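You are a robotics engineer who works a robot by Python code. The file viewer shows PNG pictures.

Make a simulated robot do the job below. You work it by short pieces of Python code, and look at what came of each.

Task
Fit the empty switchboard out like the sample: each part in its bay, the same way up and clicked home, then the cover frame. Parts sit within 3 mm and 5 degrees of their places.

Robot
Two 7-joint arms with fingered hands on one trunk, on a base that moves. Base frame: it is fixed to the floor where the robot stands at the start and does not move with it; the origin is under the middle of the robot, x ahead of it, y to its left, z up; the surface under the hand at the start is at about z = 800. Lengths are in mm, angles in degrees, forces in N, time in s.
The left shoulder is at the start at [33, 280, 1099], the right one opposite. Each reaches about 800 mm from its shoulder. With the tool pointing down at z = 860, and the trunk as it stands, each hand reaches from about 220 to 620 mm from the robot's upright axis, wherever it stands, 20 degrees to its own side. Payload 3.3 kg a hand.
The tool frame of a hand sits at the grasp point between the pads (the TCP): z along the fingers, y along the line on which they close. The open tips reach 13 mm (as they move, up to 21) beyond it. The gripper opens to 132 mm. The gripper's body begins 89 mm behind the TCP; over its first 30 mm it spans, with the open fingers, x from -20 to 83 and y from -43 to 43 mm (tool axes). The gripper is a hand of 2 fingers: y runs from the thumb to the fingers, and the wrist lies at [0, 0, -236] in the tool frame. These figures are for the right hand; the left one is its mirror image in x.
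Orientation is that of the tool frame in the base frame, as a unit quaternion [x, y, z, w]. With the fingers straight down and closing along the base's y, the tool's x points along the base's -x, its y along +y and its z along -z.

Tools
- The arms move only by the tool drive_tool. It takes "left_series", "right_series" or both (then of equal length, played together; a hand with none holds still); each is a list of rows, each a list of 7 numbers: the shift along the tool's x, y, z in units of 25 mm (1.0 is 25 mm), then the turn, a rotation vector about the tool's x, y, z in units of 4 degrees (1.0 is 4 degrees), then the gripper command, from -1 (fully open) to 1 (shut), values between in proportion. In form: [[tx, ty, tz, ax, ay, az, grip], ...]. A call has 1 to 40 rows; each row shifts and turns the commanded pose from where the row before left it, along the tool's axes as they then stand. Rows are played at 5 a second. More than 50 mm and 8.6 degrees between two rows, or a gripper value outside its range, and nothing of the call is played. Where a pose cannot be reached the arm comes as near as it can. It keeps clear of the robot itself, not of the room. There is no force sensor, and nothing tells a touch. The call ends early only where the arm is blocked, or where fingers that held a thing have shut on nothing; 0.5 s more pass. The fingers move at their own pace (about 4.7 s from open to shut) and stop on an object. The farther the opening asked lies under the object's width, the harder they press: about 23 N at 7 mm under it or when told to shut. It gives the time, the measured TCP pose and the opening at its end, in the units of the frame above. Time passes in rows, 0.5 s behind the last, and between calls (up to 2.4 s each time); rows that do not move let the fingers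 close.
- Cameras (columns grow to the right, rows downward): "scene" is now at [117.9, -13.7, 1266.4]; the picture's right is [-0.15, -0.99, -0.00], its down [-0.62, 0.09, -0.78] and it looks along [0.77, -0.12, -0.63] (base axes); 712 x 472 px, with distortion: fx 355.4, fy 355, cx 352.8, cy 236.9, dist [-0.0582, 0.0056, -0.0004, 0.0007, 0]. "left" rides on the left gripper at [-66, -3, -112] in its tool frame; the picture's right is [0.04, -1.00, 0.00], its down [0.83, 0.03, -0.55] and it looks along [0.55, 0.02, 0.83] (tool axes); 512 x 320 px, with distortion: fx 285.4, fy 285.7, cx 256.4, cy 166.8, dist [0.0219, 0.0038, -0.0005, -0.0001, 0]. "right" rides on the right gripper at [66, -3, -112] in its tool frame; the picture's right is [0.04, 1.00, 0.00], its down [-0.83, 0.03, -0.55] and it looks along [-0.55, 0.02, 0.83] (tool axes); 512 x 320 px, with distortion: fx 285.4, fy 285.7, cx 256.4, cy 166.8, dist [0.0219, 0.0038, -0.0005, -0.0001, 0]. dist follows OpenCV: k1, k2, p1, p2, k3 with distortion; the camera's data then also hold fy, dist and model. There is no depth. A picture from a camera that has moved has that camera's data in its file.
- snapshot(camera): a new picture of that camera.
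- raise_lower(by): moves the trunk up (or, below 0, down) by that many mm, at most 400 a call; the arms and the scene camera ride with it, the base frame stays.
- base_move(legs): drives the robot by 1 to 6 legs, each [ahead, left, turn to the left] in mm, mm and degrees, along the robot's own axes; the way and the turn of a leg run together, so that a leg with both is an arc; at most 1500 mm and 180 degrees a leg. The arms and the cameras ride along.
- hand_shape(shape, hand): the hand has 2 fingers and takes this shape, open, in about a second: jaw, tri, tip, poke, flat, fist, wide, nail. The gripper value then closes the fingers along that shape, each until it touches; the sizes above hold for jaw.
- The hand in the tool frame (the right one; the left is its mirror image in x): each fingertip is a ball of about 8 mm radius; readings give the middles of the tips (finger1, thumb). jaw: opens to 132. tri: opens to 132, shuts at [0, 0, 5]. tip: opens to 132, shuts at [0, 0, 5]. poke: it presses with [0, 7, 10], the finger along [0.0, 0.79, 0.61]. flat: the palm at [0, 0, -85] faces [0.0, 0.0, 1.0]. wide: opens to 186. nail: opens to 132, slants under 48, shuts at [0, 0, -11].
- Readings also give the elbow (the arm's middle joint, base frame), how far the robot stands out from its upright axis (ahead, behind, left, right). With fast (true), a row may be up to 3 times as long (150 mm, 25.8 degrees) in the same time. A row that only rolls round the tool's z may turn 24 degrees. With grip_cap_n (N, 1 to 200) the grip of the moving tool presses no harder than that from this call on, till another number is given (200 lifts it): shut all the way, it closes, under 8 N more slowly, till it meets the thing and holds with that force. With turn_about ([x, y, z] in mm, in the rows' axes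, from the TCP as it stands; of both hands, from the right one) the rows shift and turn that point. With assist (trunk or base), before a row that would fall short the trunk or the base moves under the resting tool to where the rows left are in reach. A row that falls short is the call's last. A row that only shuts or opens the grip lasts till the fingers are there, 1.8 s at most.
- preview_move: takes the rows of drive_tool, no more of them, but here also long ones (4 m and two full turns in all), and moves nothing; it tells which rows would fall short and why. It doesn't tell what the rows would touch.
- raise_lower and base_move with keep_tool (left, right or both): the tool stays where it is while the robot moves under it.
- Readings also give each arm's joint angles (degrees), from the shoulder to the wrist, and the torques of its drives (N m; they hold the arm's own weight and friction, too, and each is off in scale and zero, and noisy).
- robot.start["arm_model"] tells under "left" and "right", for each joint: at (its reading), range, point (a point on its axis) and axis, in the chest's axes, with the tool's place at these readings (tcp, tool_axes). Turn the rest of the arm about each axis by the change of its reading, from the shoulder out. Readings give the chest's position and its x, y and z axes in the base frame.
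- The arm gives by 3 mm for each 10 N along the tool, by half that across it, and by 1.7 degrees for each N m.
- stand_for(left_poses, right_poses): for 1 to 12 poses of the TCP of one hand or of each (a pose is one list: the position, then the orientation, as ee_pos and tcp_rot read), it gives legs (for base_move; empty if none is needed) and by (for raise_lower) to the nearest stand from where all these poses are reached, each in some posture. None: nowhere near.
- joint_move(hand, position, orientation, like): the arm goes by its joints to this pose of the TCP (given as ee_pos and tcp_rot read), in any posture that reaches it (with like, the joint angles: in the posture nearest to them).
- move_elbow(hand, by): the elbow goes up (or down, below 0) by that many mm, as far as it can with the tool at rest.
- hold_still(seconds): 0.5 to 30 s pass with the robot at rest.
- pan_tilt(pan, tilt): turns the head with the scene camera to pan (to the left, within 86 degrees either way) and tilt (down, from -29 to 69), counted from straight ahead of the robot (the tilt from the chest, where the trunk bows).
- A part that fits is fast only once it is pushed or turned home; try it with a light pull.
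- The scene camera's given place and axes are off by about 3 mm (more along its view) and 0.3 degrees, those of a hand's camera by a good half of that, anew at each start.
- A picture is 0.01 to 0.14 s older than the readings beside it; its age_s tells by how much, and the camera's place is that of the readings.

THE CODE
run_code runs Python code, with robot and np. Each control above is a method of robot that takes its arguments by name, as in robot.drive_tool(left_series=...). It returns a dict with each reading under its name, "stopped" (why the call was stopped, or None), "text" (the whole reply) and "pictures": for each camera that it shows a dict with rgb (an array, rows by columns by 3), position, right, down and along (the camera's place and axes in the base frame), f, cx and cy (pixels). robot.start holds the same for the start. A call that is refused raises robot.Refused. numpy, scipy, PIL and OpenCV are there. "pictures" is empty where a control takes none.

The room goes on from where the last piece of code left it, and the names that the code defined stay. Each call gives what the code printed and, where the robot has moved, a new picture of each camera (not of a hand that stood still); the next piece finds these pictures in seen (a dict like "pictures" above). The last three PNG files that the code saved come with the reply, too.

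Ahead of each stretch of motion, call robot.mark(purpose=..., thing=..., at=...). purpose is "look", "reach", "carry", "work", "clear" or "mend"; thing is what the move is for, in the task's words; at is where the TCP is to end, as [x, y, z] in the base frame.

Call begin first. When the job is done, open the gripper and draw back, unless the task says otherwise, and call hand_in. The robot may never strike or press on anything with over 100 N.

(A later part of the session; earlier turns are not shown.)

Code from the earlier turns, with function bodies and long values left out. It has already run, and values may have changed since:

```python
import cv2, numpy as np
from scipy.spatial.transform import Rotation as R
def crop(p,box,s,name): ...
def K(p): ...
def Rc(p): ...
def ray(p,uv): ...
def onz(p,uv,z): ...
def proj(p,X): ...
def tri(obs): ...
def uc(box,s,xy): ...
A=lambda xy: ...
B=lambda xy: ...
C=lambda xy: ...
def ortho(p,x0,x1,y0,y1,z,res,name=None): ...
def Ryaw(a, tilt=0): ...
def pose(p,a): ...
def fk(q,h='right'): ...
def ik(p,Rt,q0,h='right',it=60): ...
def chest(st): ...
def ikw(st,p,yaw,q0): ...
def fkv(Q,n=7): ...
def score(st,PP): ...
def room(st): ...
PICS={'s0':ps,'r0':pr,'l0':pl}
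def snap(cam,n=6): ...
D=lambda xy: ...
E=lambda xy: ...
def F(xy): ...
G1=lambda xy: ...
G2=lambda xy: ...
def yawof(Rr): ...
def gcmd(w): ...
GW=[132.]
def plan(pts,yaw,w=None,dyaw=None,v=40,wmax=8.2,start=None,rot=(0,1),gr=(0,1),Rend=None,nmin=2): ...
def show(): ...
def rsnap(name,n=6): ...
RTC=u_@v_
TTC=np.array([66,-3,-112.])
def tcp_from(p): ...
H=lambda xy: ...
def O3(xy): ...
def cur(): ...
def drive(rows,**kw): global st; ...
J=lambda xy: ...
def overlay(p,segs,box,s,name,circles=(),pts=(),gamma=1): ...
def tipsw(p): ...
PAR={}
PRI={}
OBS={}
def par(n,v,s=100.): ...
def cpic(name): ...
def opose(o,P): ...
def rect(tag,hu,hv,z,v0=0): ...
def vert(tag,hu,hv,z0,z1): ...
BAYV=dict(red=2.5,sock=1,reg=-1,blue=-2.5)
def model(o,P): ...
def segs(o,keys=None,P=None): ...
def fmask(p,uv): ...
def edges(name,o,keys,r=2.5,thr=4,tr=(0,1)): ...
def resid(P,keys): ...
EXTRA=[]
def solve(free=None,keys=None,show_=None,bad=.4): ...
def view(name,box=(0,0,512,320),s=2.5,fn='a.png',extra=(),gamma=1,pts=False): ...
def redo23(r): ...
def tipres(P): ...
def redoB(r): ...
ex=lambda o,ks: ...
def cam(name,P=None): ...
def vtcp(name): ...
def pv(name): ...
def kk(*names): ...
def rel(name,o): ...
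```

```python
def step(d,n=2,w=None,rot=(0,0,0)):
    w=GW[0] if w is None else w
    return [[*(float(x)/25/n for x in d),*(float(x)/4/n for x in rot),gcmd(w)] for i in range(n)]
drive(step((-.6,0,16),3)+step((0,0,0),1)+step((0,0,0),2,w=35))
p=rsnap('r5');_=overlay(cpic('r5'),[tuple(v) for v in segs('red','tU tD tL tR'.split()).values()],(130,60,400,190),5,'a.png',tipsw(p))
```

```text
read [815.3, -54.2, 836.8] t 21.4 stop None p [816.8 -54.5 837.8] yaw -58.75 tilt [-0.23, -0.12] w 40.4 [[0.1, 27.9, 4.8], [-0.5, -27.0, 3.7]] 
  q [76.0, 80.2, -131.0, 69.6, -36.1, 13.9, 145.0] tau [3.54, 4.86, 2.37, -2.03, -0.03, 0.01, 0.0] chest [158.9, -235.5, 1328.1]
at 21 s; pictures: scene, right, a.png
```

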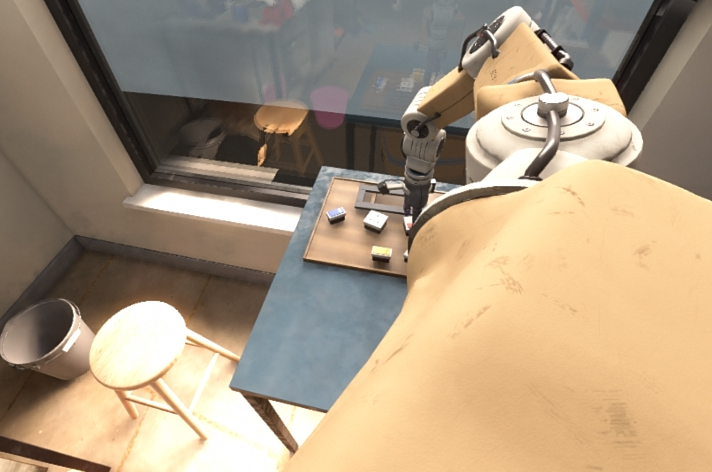

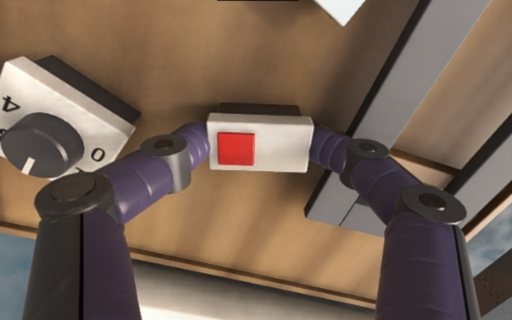

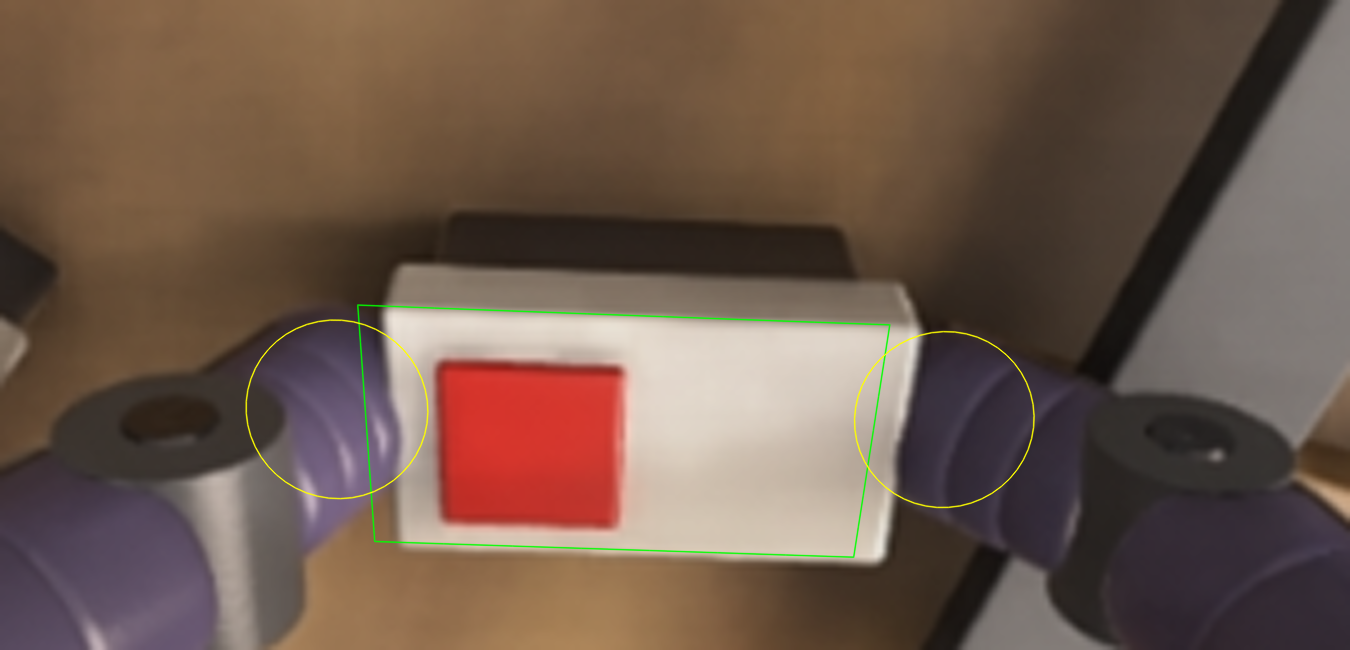

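```python
def bay(n):
    t,Rm=opose('board',PAR);return t+Rm@[0,BAYV[n]*PAR['pitch'],0]
c=cur()[0];b=bay('red');print(b)
rows=plan([c+[0,0,85],b+[25,25,75],b+[0,0,42]],PAR['boarda']+90,rot=(.1,.95),v=32)
print(len(rows),robot.preview_move(right_series=rows+step((0,0,35),2))['text'])
```

```text
[ 614.8 -280.1  863.4]
24 every row is in reach
right fingertips at the last pose, as now bent (base frame): [[586.0, -276.0, 865.0], [641.0, -283.0, 865.0]]
at 21 s; pictures: scene
```

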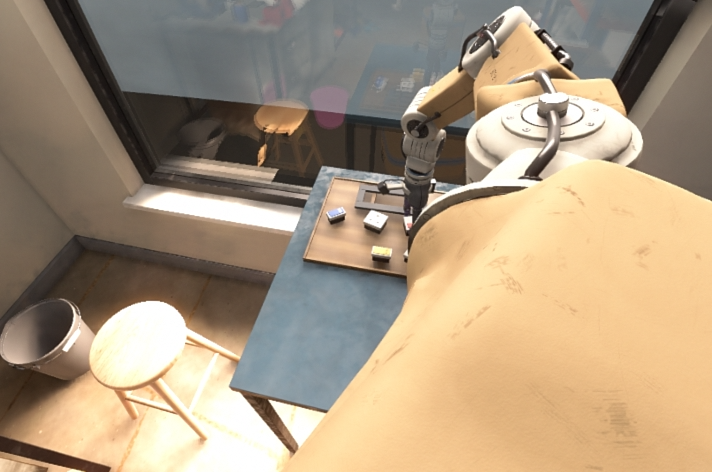

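```python
robot.mark(purpose='carry',thing='red indicator part',at=[float(b[0]),float(b[1]),877])
drive(rows)
def held(o,name,tl=(0,0,0),like=None):
    cam(name);n=o+'@'+name;t,Rt=vtcp(name)
    if like:
        t0,R0=vtcp(like);c0,Ro=opose(o+'@'+like,PAR);c=t+Rt.apply(R0.inv().apply(c0-t0));e=(Rt*R0.inv()*R.from_matrix(Ro)).as_euler('ZYX',degrees=True)
    else: c=t+Rt.apply(tl);e=(yawof(Rt)-90,0,0)
    for a,v in zip(('x','y','z','a'),(*c,e[0])): par(n+a,v,5)
    par(n+'ry',e[1],3);par(n+'rx',e[2],3);return n,[n+a for a in('x','y','z','a','ry','rx')]
p=rsnap('r6');n,fr=held('red','r6')
_=overlay(cpic('r6'),[tuple(v) for v in segs(n,'tU tD tL tR pR bR'.split()).values()]+ex('board',''),(0,0,512,320),2.7,'a.png')
```

```text
read [613.5, -282.5, 903.8] t 26.7 stop None p [ 613.5 -282.   905.8] yaw 82.40 tilt [-0.12, 0.14] w 40.4 [[0.1, 27.9, 4.8], [-0.5, -27.0, 3.7]] 
  q [75.6, 135.3, -136.3, 136.2, -37.8, -28.0, -11.6] tau [-4.11, 3.77, 1.78, 1.27, -0.01, -0.05, 0.0] chest [157.5, -238.0, 1327.1]
at 27 s; pictures: scene, right, a.png
```

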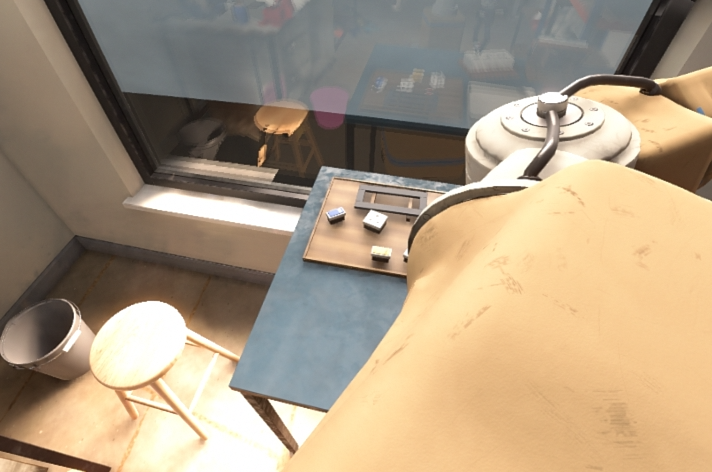

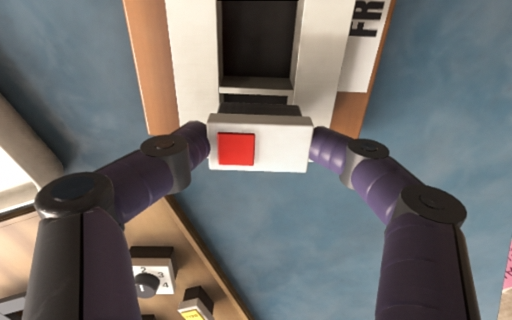

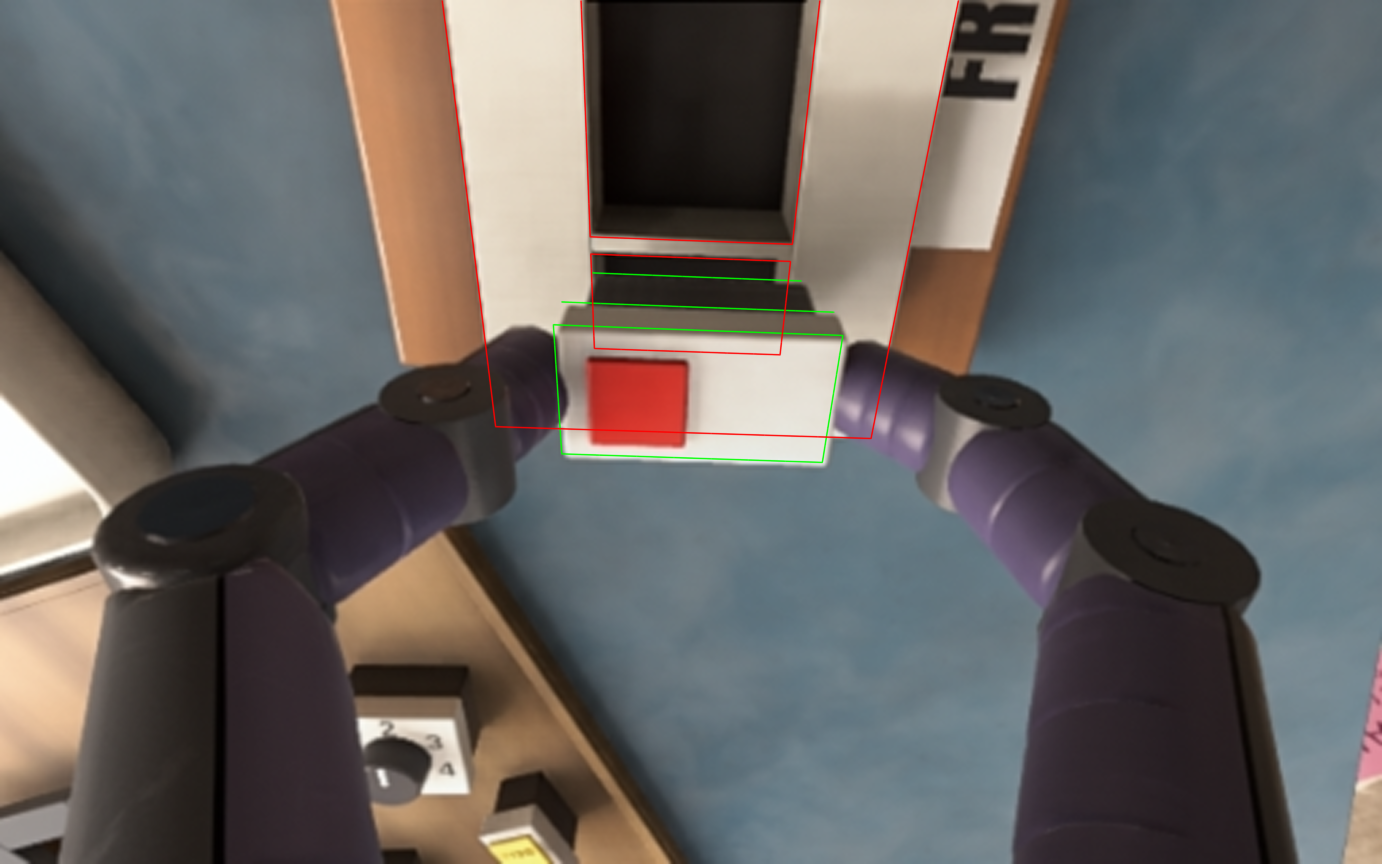

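```python
def hull(name,o):
    X=np.concatenate(list(segs(o).values()));return cv2.convexHull(np.float32(proj(cpic(name),X)))[:,0].tolist()
def fitheld(o,name,like=None,tl=(0,0,0),r0=3):
    n,fr=held(o,name,tl,like);PICS[name]['hide']=[];tp=PICS[name].pop('tips')
    for r in(r0,1.5):
        edges(name,n,'tL tR pR',r);edges(name,n,'tU tD',r)
        if r<2: edges(name,n,'bR',1.5,thr=2);edges(name,n,'vUR vDR',1.5,tr=(.2,1))
        solve(fr,[k for k in kk(name) if k[1]==n],lambda n:0)
    PICS[name]['tips']=tp;PICS[name]['hide']=[hull(name,n)];return n,fr
def offs(n,o):
    t,Rb=opose('board',PAR);c,Ro=opose(n,PAR);bt=c+Ro@[0,0,-PAR['T']-PAR['D']];e=R.from_matrix(Rb.T@Ro).as_euler('ZYX',degrees=True)
    d=Rb.T@(bt-bay(o));print(n,'bottom off (u,v,w)',d.round(2).tolist(),'top off',(Rb.T@(c-bay(o))).round(2).tolist(),'yaw,pitch,roll',e.round(2).tolist());return d,e
n5,f5=fitheld('red','r5',tl=(-.4,1,0))
for r in(3,1.5):
    edges('r5','reg','tD tL',r);edges('r5','frame','tD iD tR',r);edges('r5','sock','tU tR',r);solve(pv('r5'),[k for k in kk('r5') if '@' not in k[1]])
n5,f5=fitheld('red','r5',tl=(-.4,1,0))
n,fr=fitheld('red','r6',tl=(-.4,1,0))
for r in(2.5,1.5):
    edges('r6','board','tU tD 1U 1D 1L 0R',r);edges('r6','reg','tU tD tR',r+1);solve(pv('r6')+fr+['boardx','boardy','boardz','boarda'],None,lambda n:0)
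edges('r6','reg','pU bU',1.5);edges('r6','reg','vUR vUL',1.5)
solve(show_=lambda n:'_' not in n);offs(n,'red');rel('r5',n5);rel('r6',n)
_=view('r6',(150,0,370,190),5.5,pts=True,gamma=.7);_=view('r6',(110,230,230,320),8,'b.png',pts=True)
```

```text
chi2 8.6 edges 5 
bad []
chi2 17.5 edges 8 
bad []
chi2 101.7 edges 6 
bad [(('r5', 'frame', 'tD'), -0.82, 0.34), (('r5', 'frame', 'iD'), 0.98, 0.53)]
chi2 91.3 edges 6 
bad [(('r5', 'frame', 'tD'), -0.66, 0.21), (('r5', 'frame', 'iD'), 0.67, 0.32)]
chi2 19.1 edges 8 
bad []
chi2 18.0 edges 8 
bad []
chi2 15.2 edges 5 
bad []
chi2 27.7 edges 8 
bad []
chi2 300.1 edges 162 
bad [(('r2', 'frame', 'tL'), -0.16, 0.52), (('r3', 'red', 'vUR'), -0.44, 0.04), (('r5', 'frame', 'tD'), -0.66, 0.21), (('r5', 'frame', 'iD'), 0.67, 0.32)]
chi2 301.4 edges 162 
bad [(('r2', 'frame', 'tL'), -0.16, 0.52), (('r3', 'red', 'vUR'), -0.44, 0.04), (('r5', 'frame', 'tD'), -0.66, 0.21), (('r5', 'frame', 'iD'), 0.67, 0.32)]
chi2 315.3 edges 162 mr0 -0.07±0.56; mr1 1.52±0.66; mr2 3.78±1.19; mr3 -0.20±0.10; mr4 0.04±0.09; mr5 -0.02±0.11; biasr 0.07±0.03; fr 0.00±0.00; ms0 -0.40±1.59; ms1 -1.26±1.70; ms2 -0.92±2.09; ms3 0.33±0.13; ms4 0.12±0.13; ms5 0.04±0.12; biass 0.17±0.03; fs 0.00±0.00; W1 23.90±0.10; W2 47.86±0.16; H 44.81±0.14; T 9.07±0.08; D 18.39±0.15; inx 2.90±0.05; iny 1.91±0.07; ztop 837.49±1.21; redx 815.54±0.64; redy -56.03±0.60; reda 211.10±0.16; sockx 793.94±0.69; socky 25.95±0.69; socka -2.63±0.20; regx 741.59±0.57; regy -100.94±0.56; rega -96.51±0.16; bluex 769.62±0.81; bluey 124.70±0.89; bluea 142.15±0.33; framex 884.60±0.95; framey 17.77±0.75; framea 14.44±0.14; boardx 607.17±0.69; boardy -340.91±0.61; boarda -7.50±0.13; framez 828.49±1.36; FL 186.38±0.73; FH 88.39±0.48; fl 146.00±5.00; fh 47.39±0.27; FT 7.00±3.00; boardz 862.96±1.29;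 BL 185.58±0.51; BH 87.54±0.27; bh 40.74±0.14; pitch 24.56±0.07; wall 3.34±0.08; red@r6x 613.40±0.64; red@r6y -281.41±0.57; red@r6z 906.58±1.30; red@r6a -7.53±0.21; red@r6ry -0.08±0.26; red@r6rx -0.92±0.24; red@r5x 818.54±0.65; red@r5y -54.87±0.61; red@r5z 837.49±1.23; red@r5a -148.72±0.21; red@r5ry -1.02±0.27; red@r5rx 0.67±0.20
bad [(('r2', 'frame', 'tL'), -0.18, 0.55), (('r5', 'frame', 'tD'), -0.4, 0.22), (('r5', 'frame', 'iD'), 0.46, 0.35)]
red@r6 bottom off (u,v,w) [-1.55, -2.02, 16.16] top off [-1.59, -1.58, 43.62] yaw,pitch,roll [-0.03, -0.08, -0.92]
tcp [817.6 -54.9 837.3] yaw -58.45 red@r5 in tool [-0.46, 0.88, -0.22]
tcp [ 613.8 -281.9  905.9] yaw 82.46 red@r6 in tool [-0.48, 0.47, -0.65]
at 27 s; pictures: a.png, b.png
```

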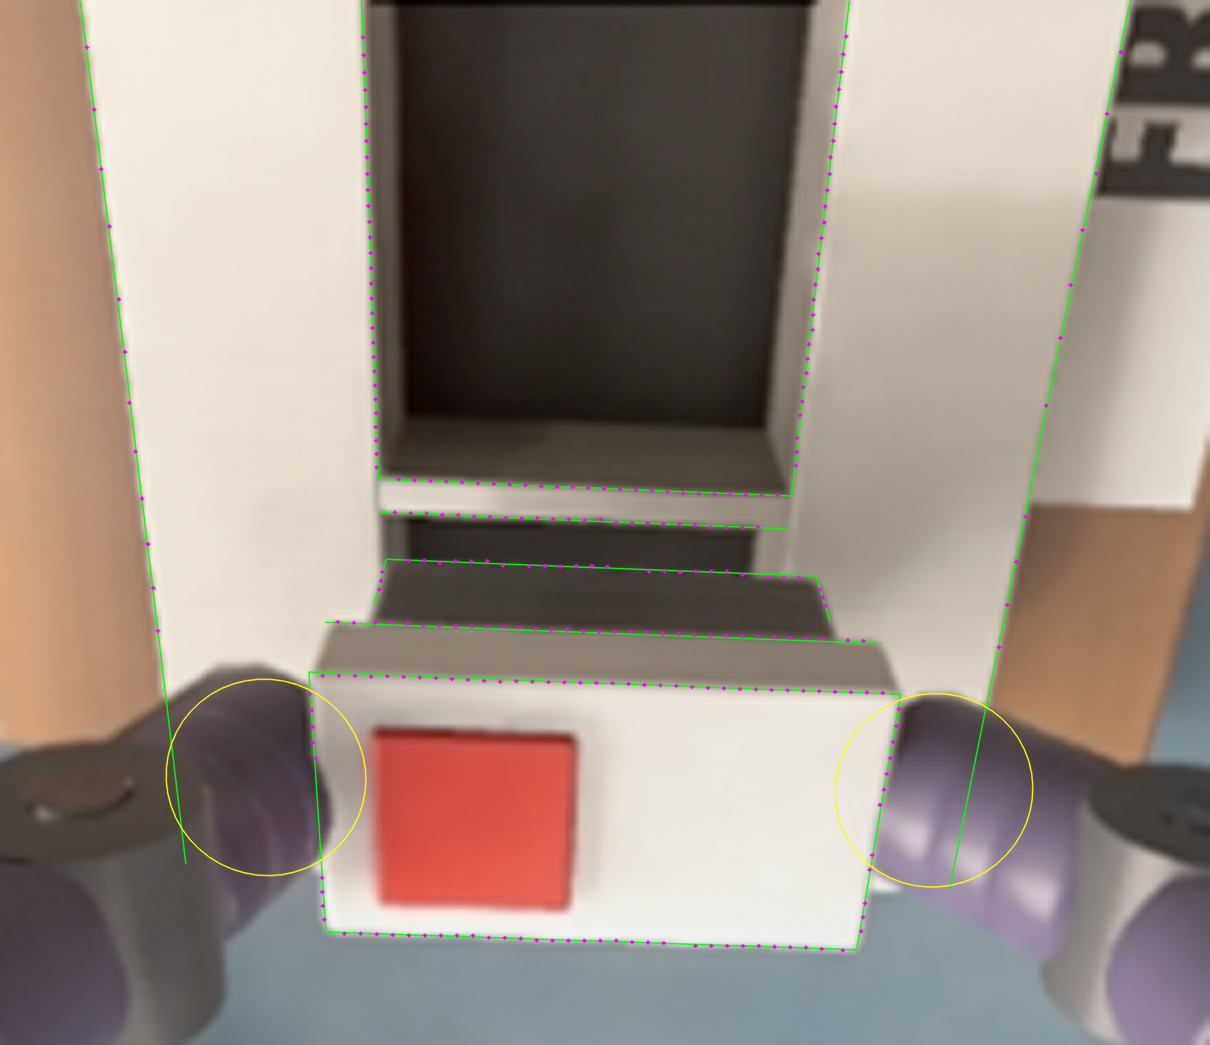

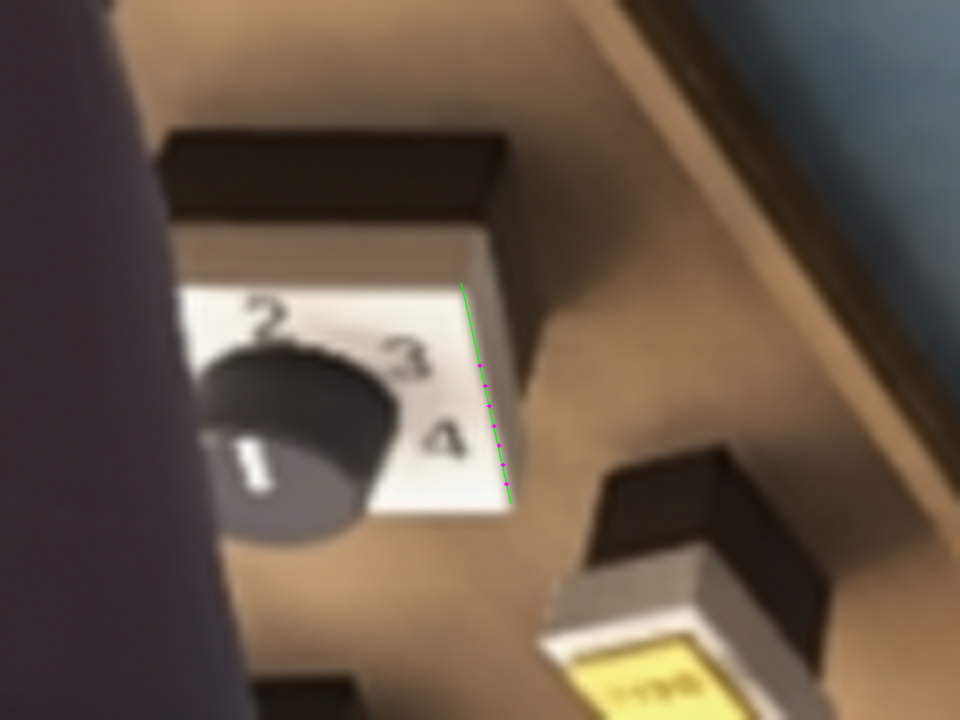

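```python
for k in [k for k in kk('r5') if k[1]=='frame']: OBS.pop(k)
import io,contextlib
def quiet(): return contextlib.redirect_stdout(io.StringIO())
def locate(name,o,like,bk,others=(),r0=4):
    rsnap(name)
    with quiet():
        n,fr=fitheld(o,name,like=like)
        for r in(r0,2,1.3):
            edges(name,'board',bk,r)
            for oo,ks in others: edges(name,oo,ks,r)
            solve(pv(name),[k for k in kk(name) if k[1]!=n])
        n,fr=fitheld(o,name,like=like)
    solve(pv(name)+fr,kk(name),lambda n:0);rel(name,n);return offs(n,o)
drive(step((-2,-1.55,13.2),3))
d,e=locate('r7','red','r6','tU tD 1U 1D 1L 0R',r0=3)
_=view('r7',(150,0,370,190),5.5,pts=True,gamma=.7)
```

```text
read [615.2, -279.8, 891.8] t 28.2 stop None p [ 615.7 -279.1  890.9] yaw 82.43 tilt [-0.1, 0.22] w 40.4 [[0.1, 27.9, 4.8], [-0.5, -27.0, 3.7]] 
  q [78.7, 133.7, -139.9, 133.6, -36.5, -28.8, -12.5] tau [-4.5, 2.57, 2.2, 2.24, -0.03, -0.01, 0.0] chest [157.6, -237.9, 1327.1]
chi2 38.7 edges 14 
bad []
tcp [ 616.  -279.3  891.8] yaw 82.45 red@r7 in tool [-0.56, 0.45, -0.49]
red@r7 bottom off (u,v,w) [0.36, 0.89, 1.88] top off [0.25, 1.42, 29.34] yaw,pitch,roll [-0.18, -0.24, -1.1]
at 28 s; pictures: scene, right, a.png
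```

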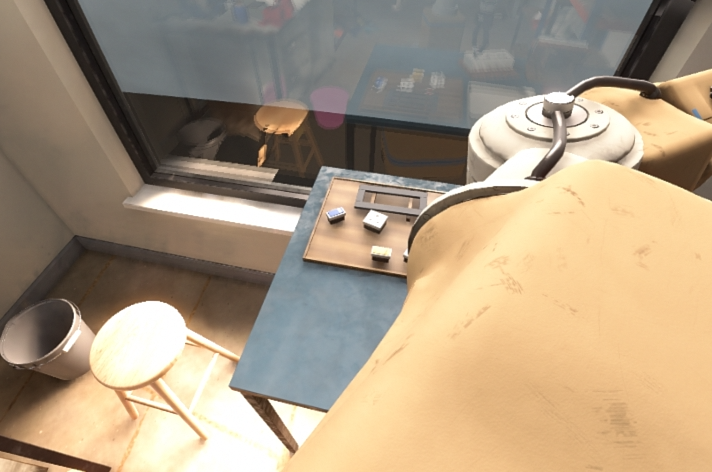

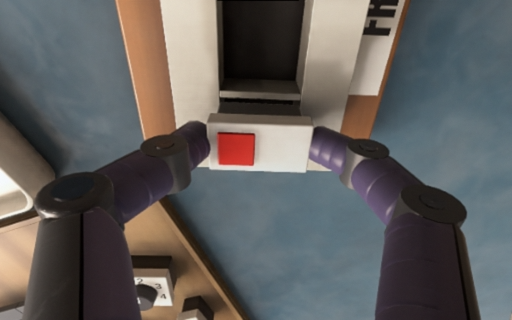

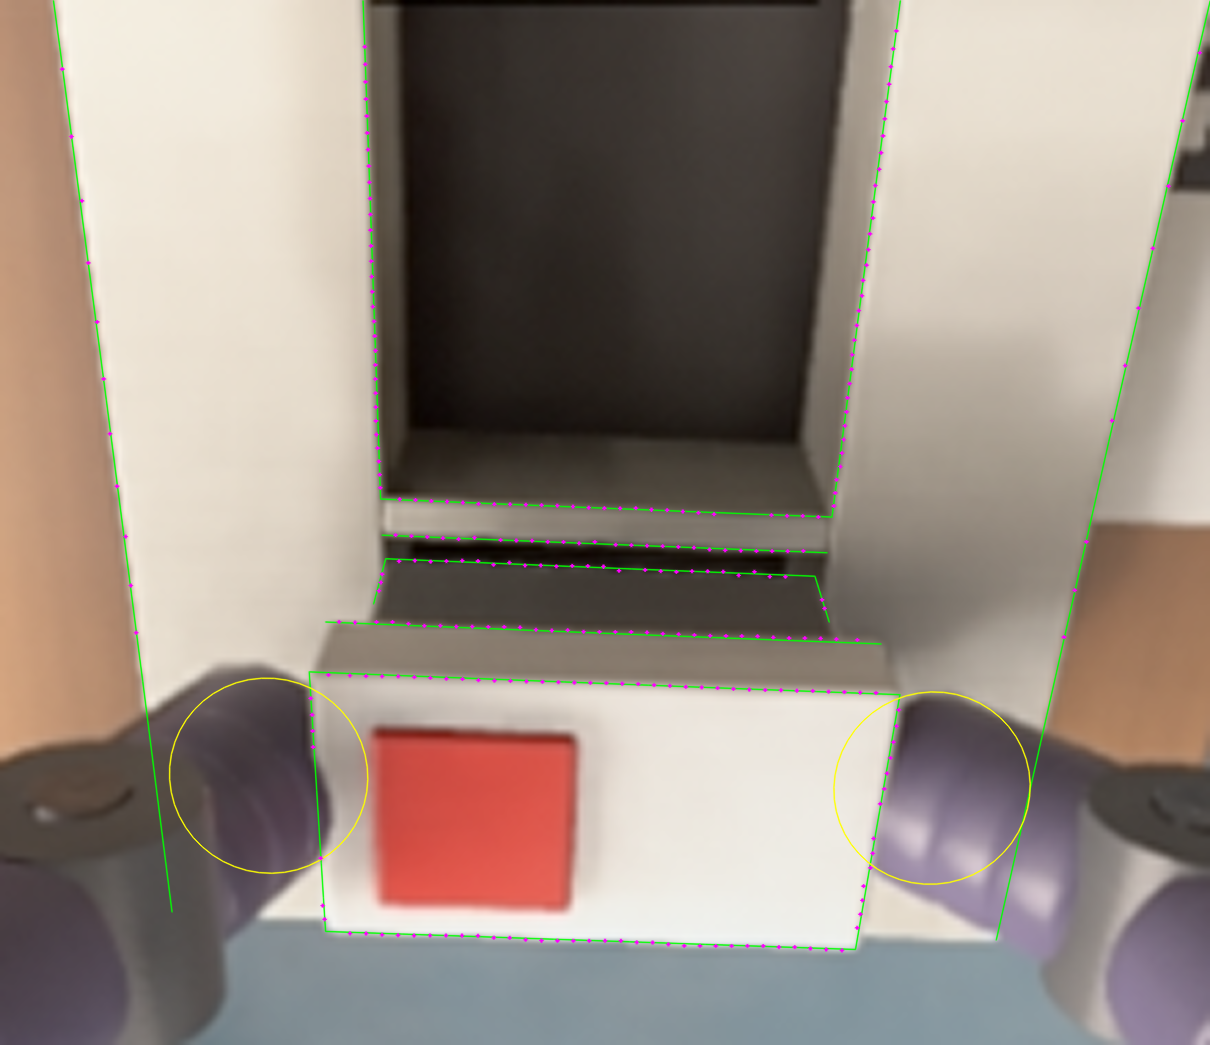

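```python
drive(step((.9,.35,.3),1)+step((0,0,.7),1)+step((0,0,4.2),2))
d,e=locate('r8','red','r7','tU tD 1U 1D 1L 0R',r0=3)
_=view('r8',(150,0,370,190),5.5,pts=True,gamma=.7)
```

```text
read [614.4, -279.6, 887.2] t 29.3 stop None p [ 614.7 -279.9  887.7] yaw 82.47 tilt [-0.06, 0.13] w 40.3 [[0.1, 27.9, 4.8], [-0.5, -27.0, 3.7]] 
  q [79.8, 133.4, -141.4, 133.0, -35.9, -29.4, -13.0] tau [-4.74, 2.64, 2.02, 2.91, -0.11, 0.35, 0.02] chest [157.7, -237.9, 1327.1]
chi2 80.6 edges 11 
bad [(('r8', 'red@r8', 'tL'), -0.51, 0.23), (('r8', 'red@r8', 'pR'), -0.7, 0.13), (('r8', 'red@r8', 'tU'), 0.44, 0.47)]
tcp [ 614.8 -279.3  887.5] yaw 82.49 red@r8 in tool [-0.19, 0.46, -1.81]
red@r8 bottom off (u,v,w) [0.97, 1.13, -1.01] top off [-0.95, 0.93, 26.39] yaw,pitch,roll [-1.56, -4.0, 0.53]
at 29 s; pictures: scene, right, a.png
```

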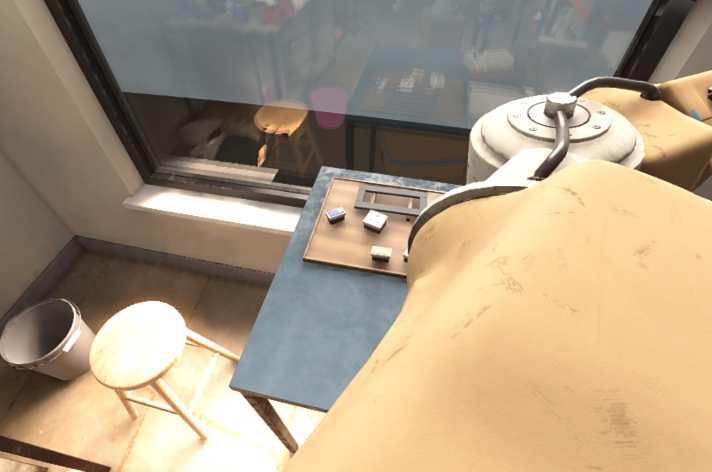

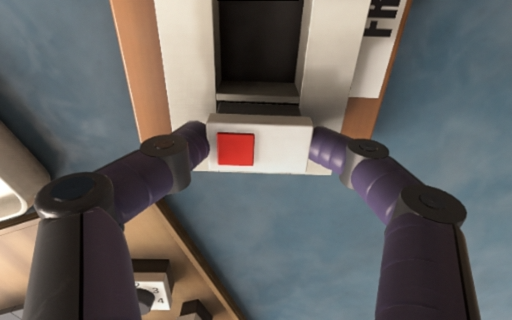

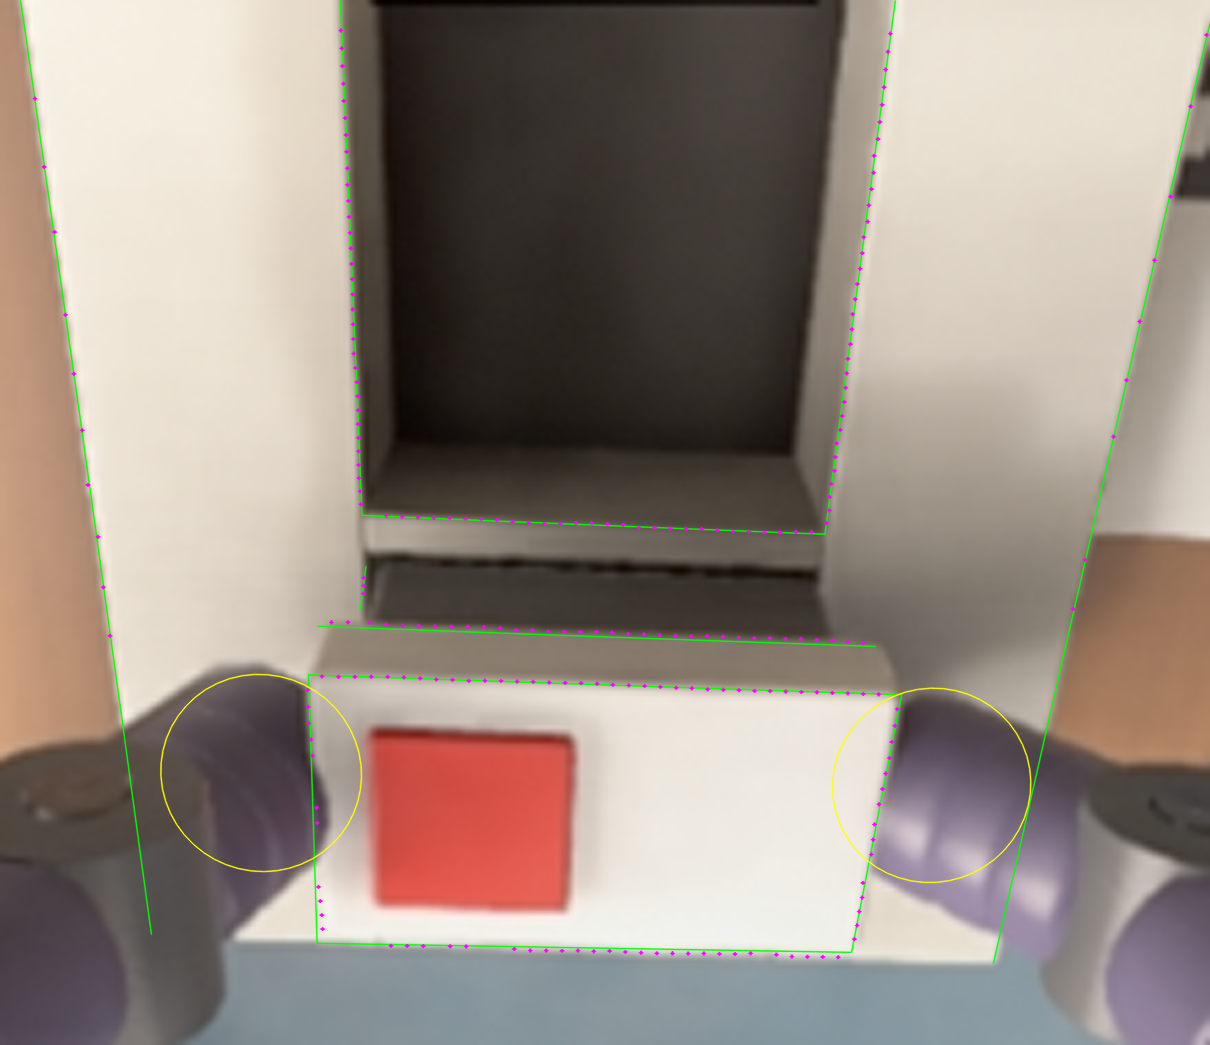

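```python
for k in [k for k in kk('r8') if '@' in k[1]]: OBS.pop(k)
drive(step((.3,-.5,3),1)+step((.3,0,7.5),3))
def locb(name,bk,hide=(),others=(),r0=4,show=True):
    if name not in PICS: rsnap(name)
    cam(name)
    with quiet():
        for r in(r0,2,1.3):
            PICS[name]['hide']=[hull(name,o) for o in hide]
            edges(name,'board',bk,r)
            for oo,ks in others:
                PICS[name]['hide']=[hull(name,o) for o in hide if o!=oo];edges(name,oo,ks,r)
            solve(pv(name),kk(name))
    solve(pv(name),kk(name),lambda n:1);t,Rt=vtcp(name);c,Rb=opose('board',PAR);print('tcp in board',(Rb.T@(t-c)).round(2).tolist(),'yaw %.2f'%(yawof(Rt)-90-PAR['boarda']))
locb('r9','tU tD 1U 1D 1L');_=view('r9',(130,0,390,200),5,'a.png',pts=True,gamma=.7)
```

```text
read [615.3, -280.1, 877.1] t 30.4 stop None p [ 614.9 -279.6  878. ] yaw 82.33 tilt [-0.22, 0.08] w 40.3 [[0.1, 27.9, 4.8], [-0.5, -27.0, 3.7]] 
  q [81.9, 132.9, -144.0, 131.0, -34.7, -29.4, -14.4] tau [-4.08, 1.12, 1.75, 1.38, 0.1, -0.16, -0.07] chest [157.3, -237.9, 1327.1]
chi2 14.1 edges 5 r9_0 0.56±0.24; r9_1 -0.22±0.26; r9_2 0.26±0.11; r9_3 0.00±0.11; r9_4 0.01±0.09; r9_5 -0.03±0.09
bad []
tcp in board [0.21, 61.66, 15.32] yaw -0.13
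at 30 s; pictures: scene, right, a.png
```

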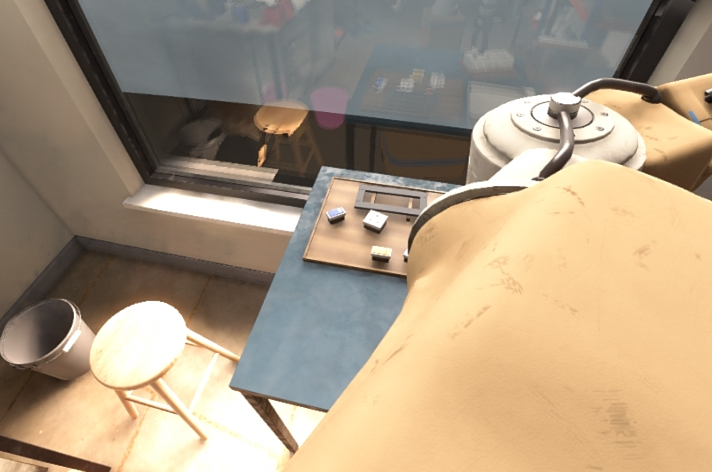

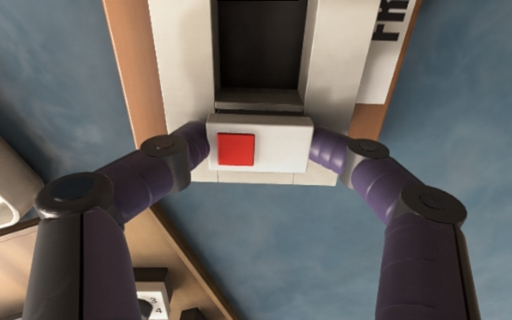

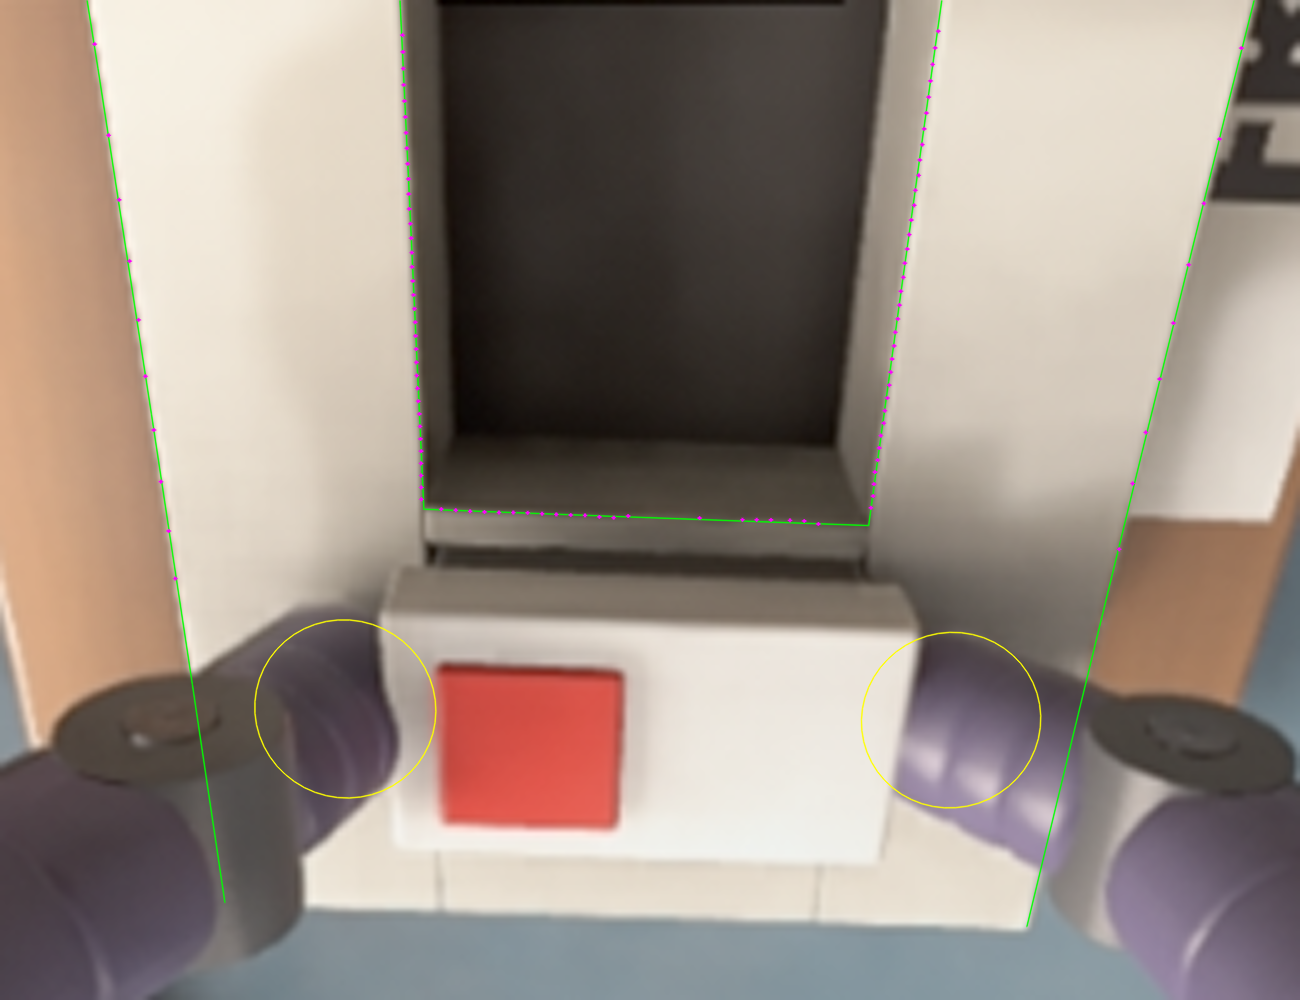

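```python
drive(step((0,0,2),1)+step((0,0,0),1,w=50)+step((0,0,-17),2,w=50))
def placed(o,name,h):
    n=o+'@'+name;c=bay(o)+[0,0,h]
    for a,v in zip(('x','y','z','a'),(*c,PAR['boarda'])): par(n+a,v,5)
    par(n+'ry',0,2);par(n+'rx',0,2);return n,[n+a for a in('x','y','z','a','ry','rx')]
n,fr=placed('red','r10',9)
locb('r10','tU tD 1U 1D 1L');_=view('r10',(160,40,360,180),6.5,'a.png',extra=ex(n,'tU tD tL tR pR'),pts=True)
```

```text
read [615.0, -280.1, 892.1] t 32.2 stop None p [ 615.6 -279.7  891.6] yaw 82.44 tilt [-0.14, 0.24] w 50.4 [[0.2, 33.0, 5.0], [-0.2, -33.9, 5.7]] 
  q [78.3, 133.3, -140.0, 133.6, -35.9, -28.8, -12.4] tau [-4.71, 2.63, 1.93, 1.71, 0.0, 0.01, -0.01] chest [157.4, -237.8, 1327.1]
chi2 10.0 edges 5 r10_0 -0.20±0.27; r10_1 0.24±0.28; r10_2 0.35±0.13; r10_3 -0.01±0.11; r10_4 0.00±0.10; r10_5 -0.00±0.09
bad []
tcp in board [0.1, 62.02, 29.04] yaw -0.05
at 32 s; pictures: scene, right, a.png
```

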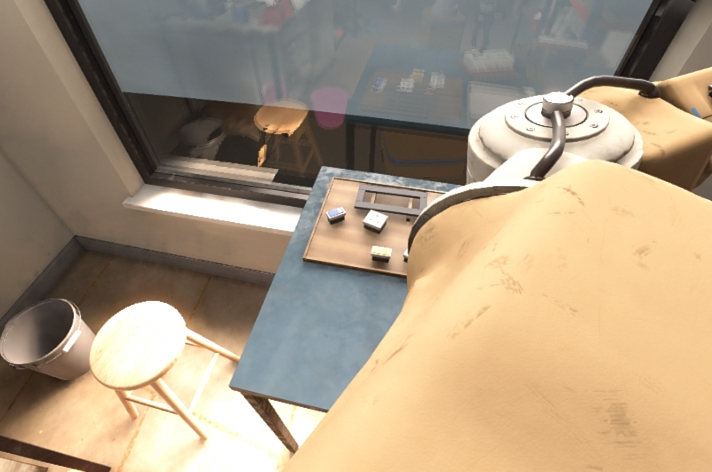

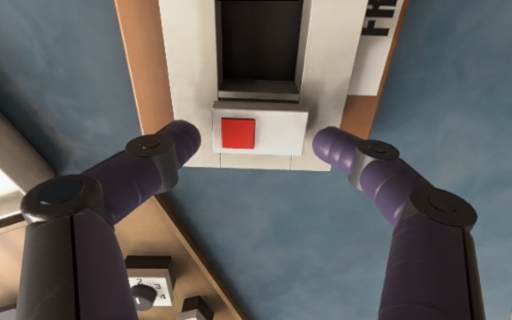

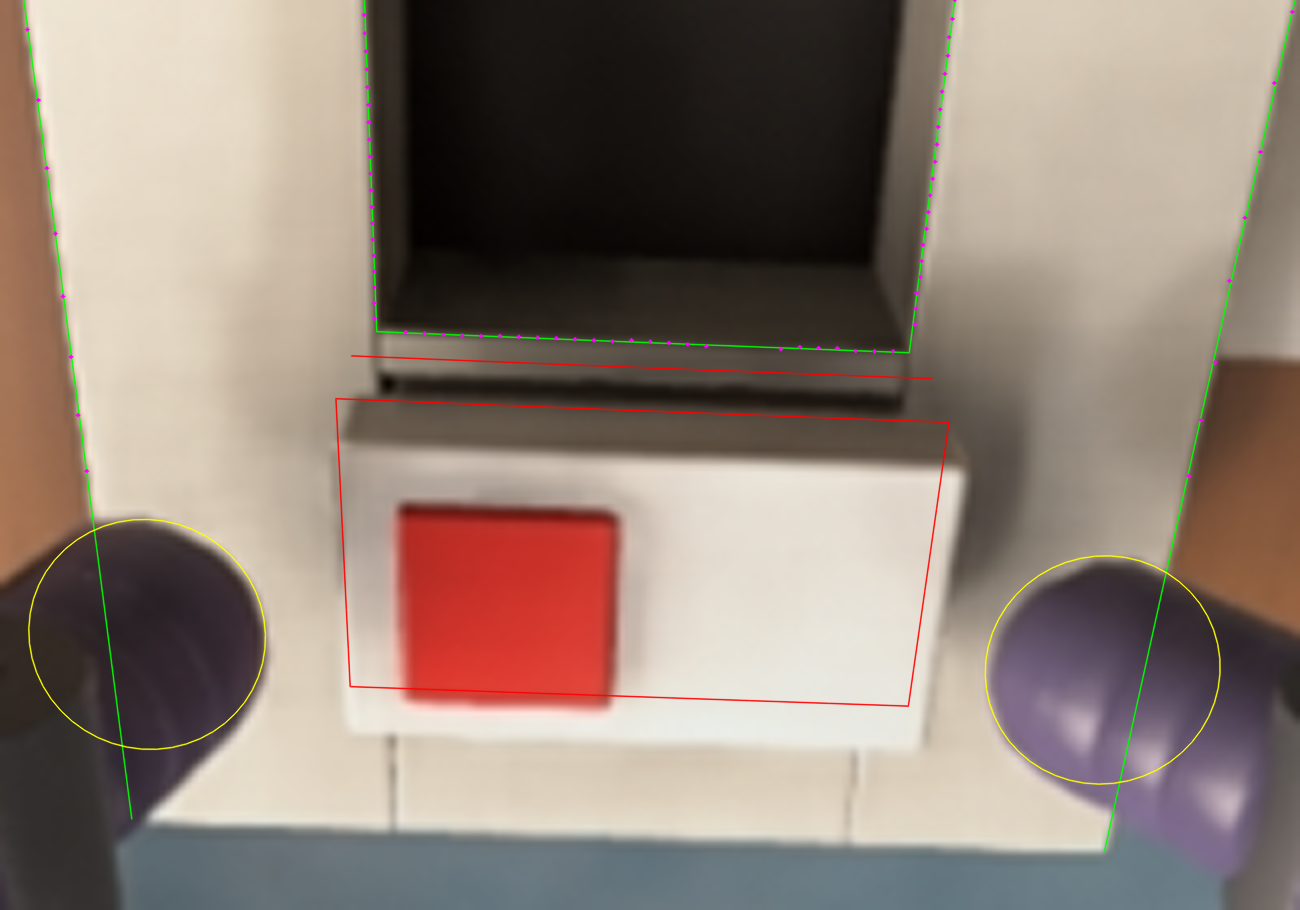

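```python
robot.mark(purpose='work',thing='red indicator part',at=[float(b[0]),float(b[1]),885])
drive(step((0,0,-4),1,w=46)+step((0,0,0),1,w=0)+step((.5,0,16),5,w=0))
n,fr=placed('red','r11',9)
locb('r11','tU tD 1U 1D 1L');_=view('r11',(140,40,380,200),5.5,'a.png',extra=ex(n,'tU tD tL tR pR'),pts=True,gamma=.8)
```

```text
read [617.0, -280.1, 885.4] t 35.7 stop None p [ 619.7 -278.7  885.4] yaw 82.50 tilt [0.27, 0.11] w 3.0 [[0.1, 7.0, 3.9], [-0.7, -3.0, 1.1]] 
  q [80.4, 133.5, -141.5, 132.0, -36.1, -29.1, -13.6] tau [-3.66, 1.62, -1.0, 1.44, -0.48, 1.15, -0.06] chest [155.7, -237.4, 1327.0]
chi2 19.5 edges 5 r11_0 -1.17±0.26; r11_1 -0.48±0.27; r11_2 0.51±0.12; r11_3 0.02±0.11; r11_4 0.04±0.10; r11_5 0.01±0.09
bad []
tcp in board [3.15, 62.69, 22.89] yaw 0.02
at 36 s; pictures: scene, right, a.png
```

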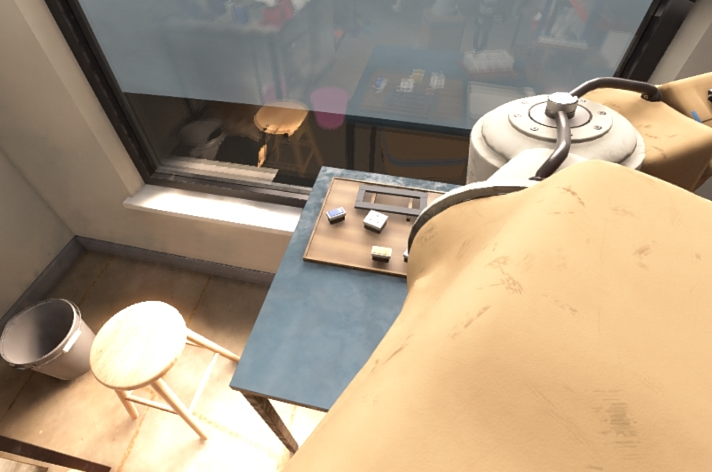

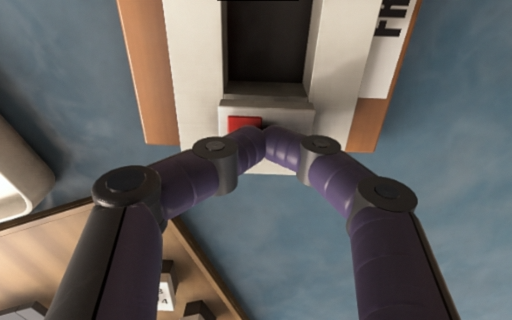

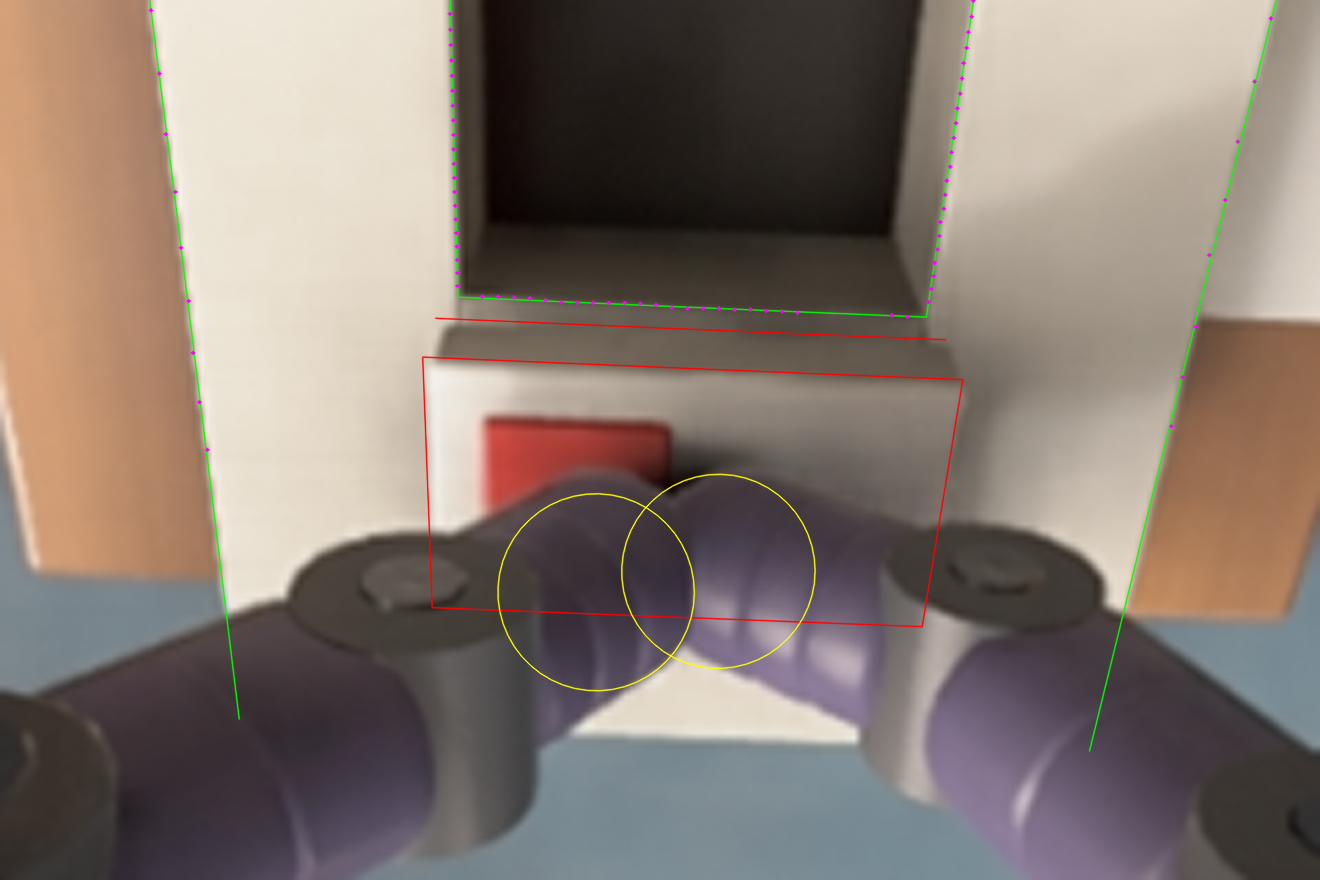

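```python
drive(step((0,0,4),2,w=0))
def seat(name,o,ks='tR pR',h=9,r=3,tr=(0,1)):
    n,fr=placed(o,name,h);PICS[name]['hide']=[];tp=PICS[name].pop('tips')
    with quiet():
        for rr in(r,1.5): edges(name,n,ks,rr,tr=tr);solve([n+'z'],[k for k in kk(name) if k[1]==n])
    PICS[name]['tips']=tp;print(name,o,'top over board %.2f'%(PAR[n+'z']-PAR['boardz']));return n
seat('r11','red');seat('r10','red',h=14.5)
locb('r12','tU tD 1U 1D 1L');n=seat('r12','red');_=view('r12',(140,40,380,200),5.5,'a.png',pts=True,gamma=.8)
```

```text
read [617.5, -280.0, 884.2] t 36.6 stop None p [ 618.6 -279.6  884.6] yaw 82.42 tilt [0.35, 0.0] w 4.7 [[-0.6, 6.8, 3.9], [-0.5, -2.8, 1.3]] 
  q [80.6, 133.5, -141.9, 131.8, -35.7, -29.2, -13.9] tau [-3.47, 1.09, -1.59, 0.04, -0.62, 1.03, -0.01] chest [156.0, -238.1, 1327.7]
r11 red top over board 10.43
r10 red top over board 17.35
chi2 14.6 edges 5 r12_0 -0.47±0.26; r12_1 0.37±0.27; r12_2 0.60±0.12; r12_3 -0.02±0.11; r12_4 0.05±0.10; r12_5 -0.01±0.09
bad []
tcp in board [2.71, 62.65, 22.25] yaw -0.05
r12 red top over board 10.36
at 37 s; pictures: scene, a.png
```

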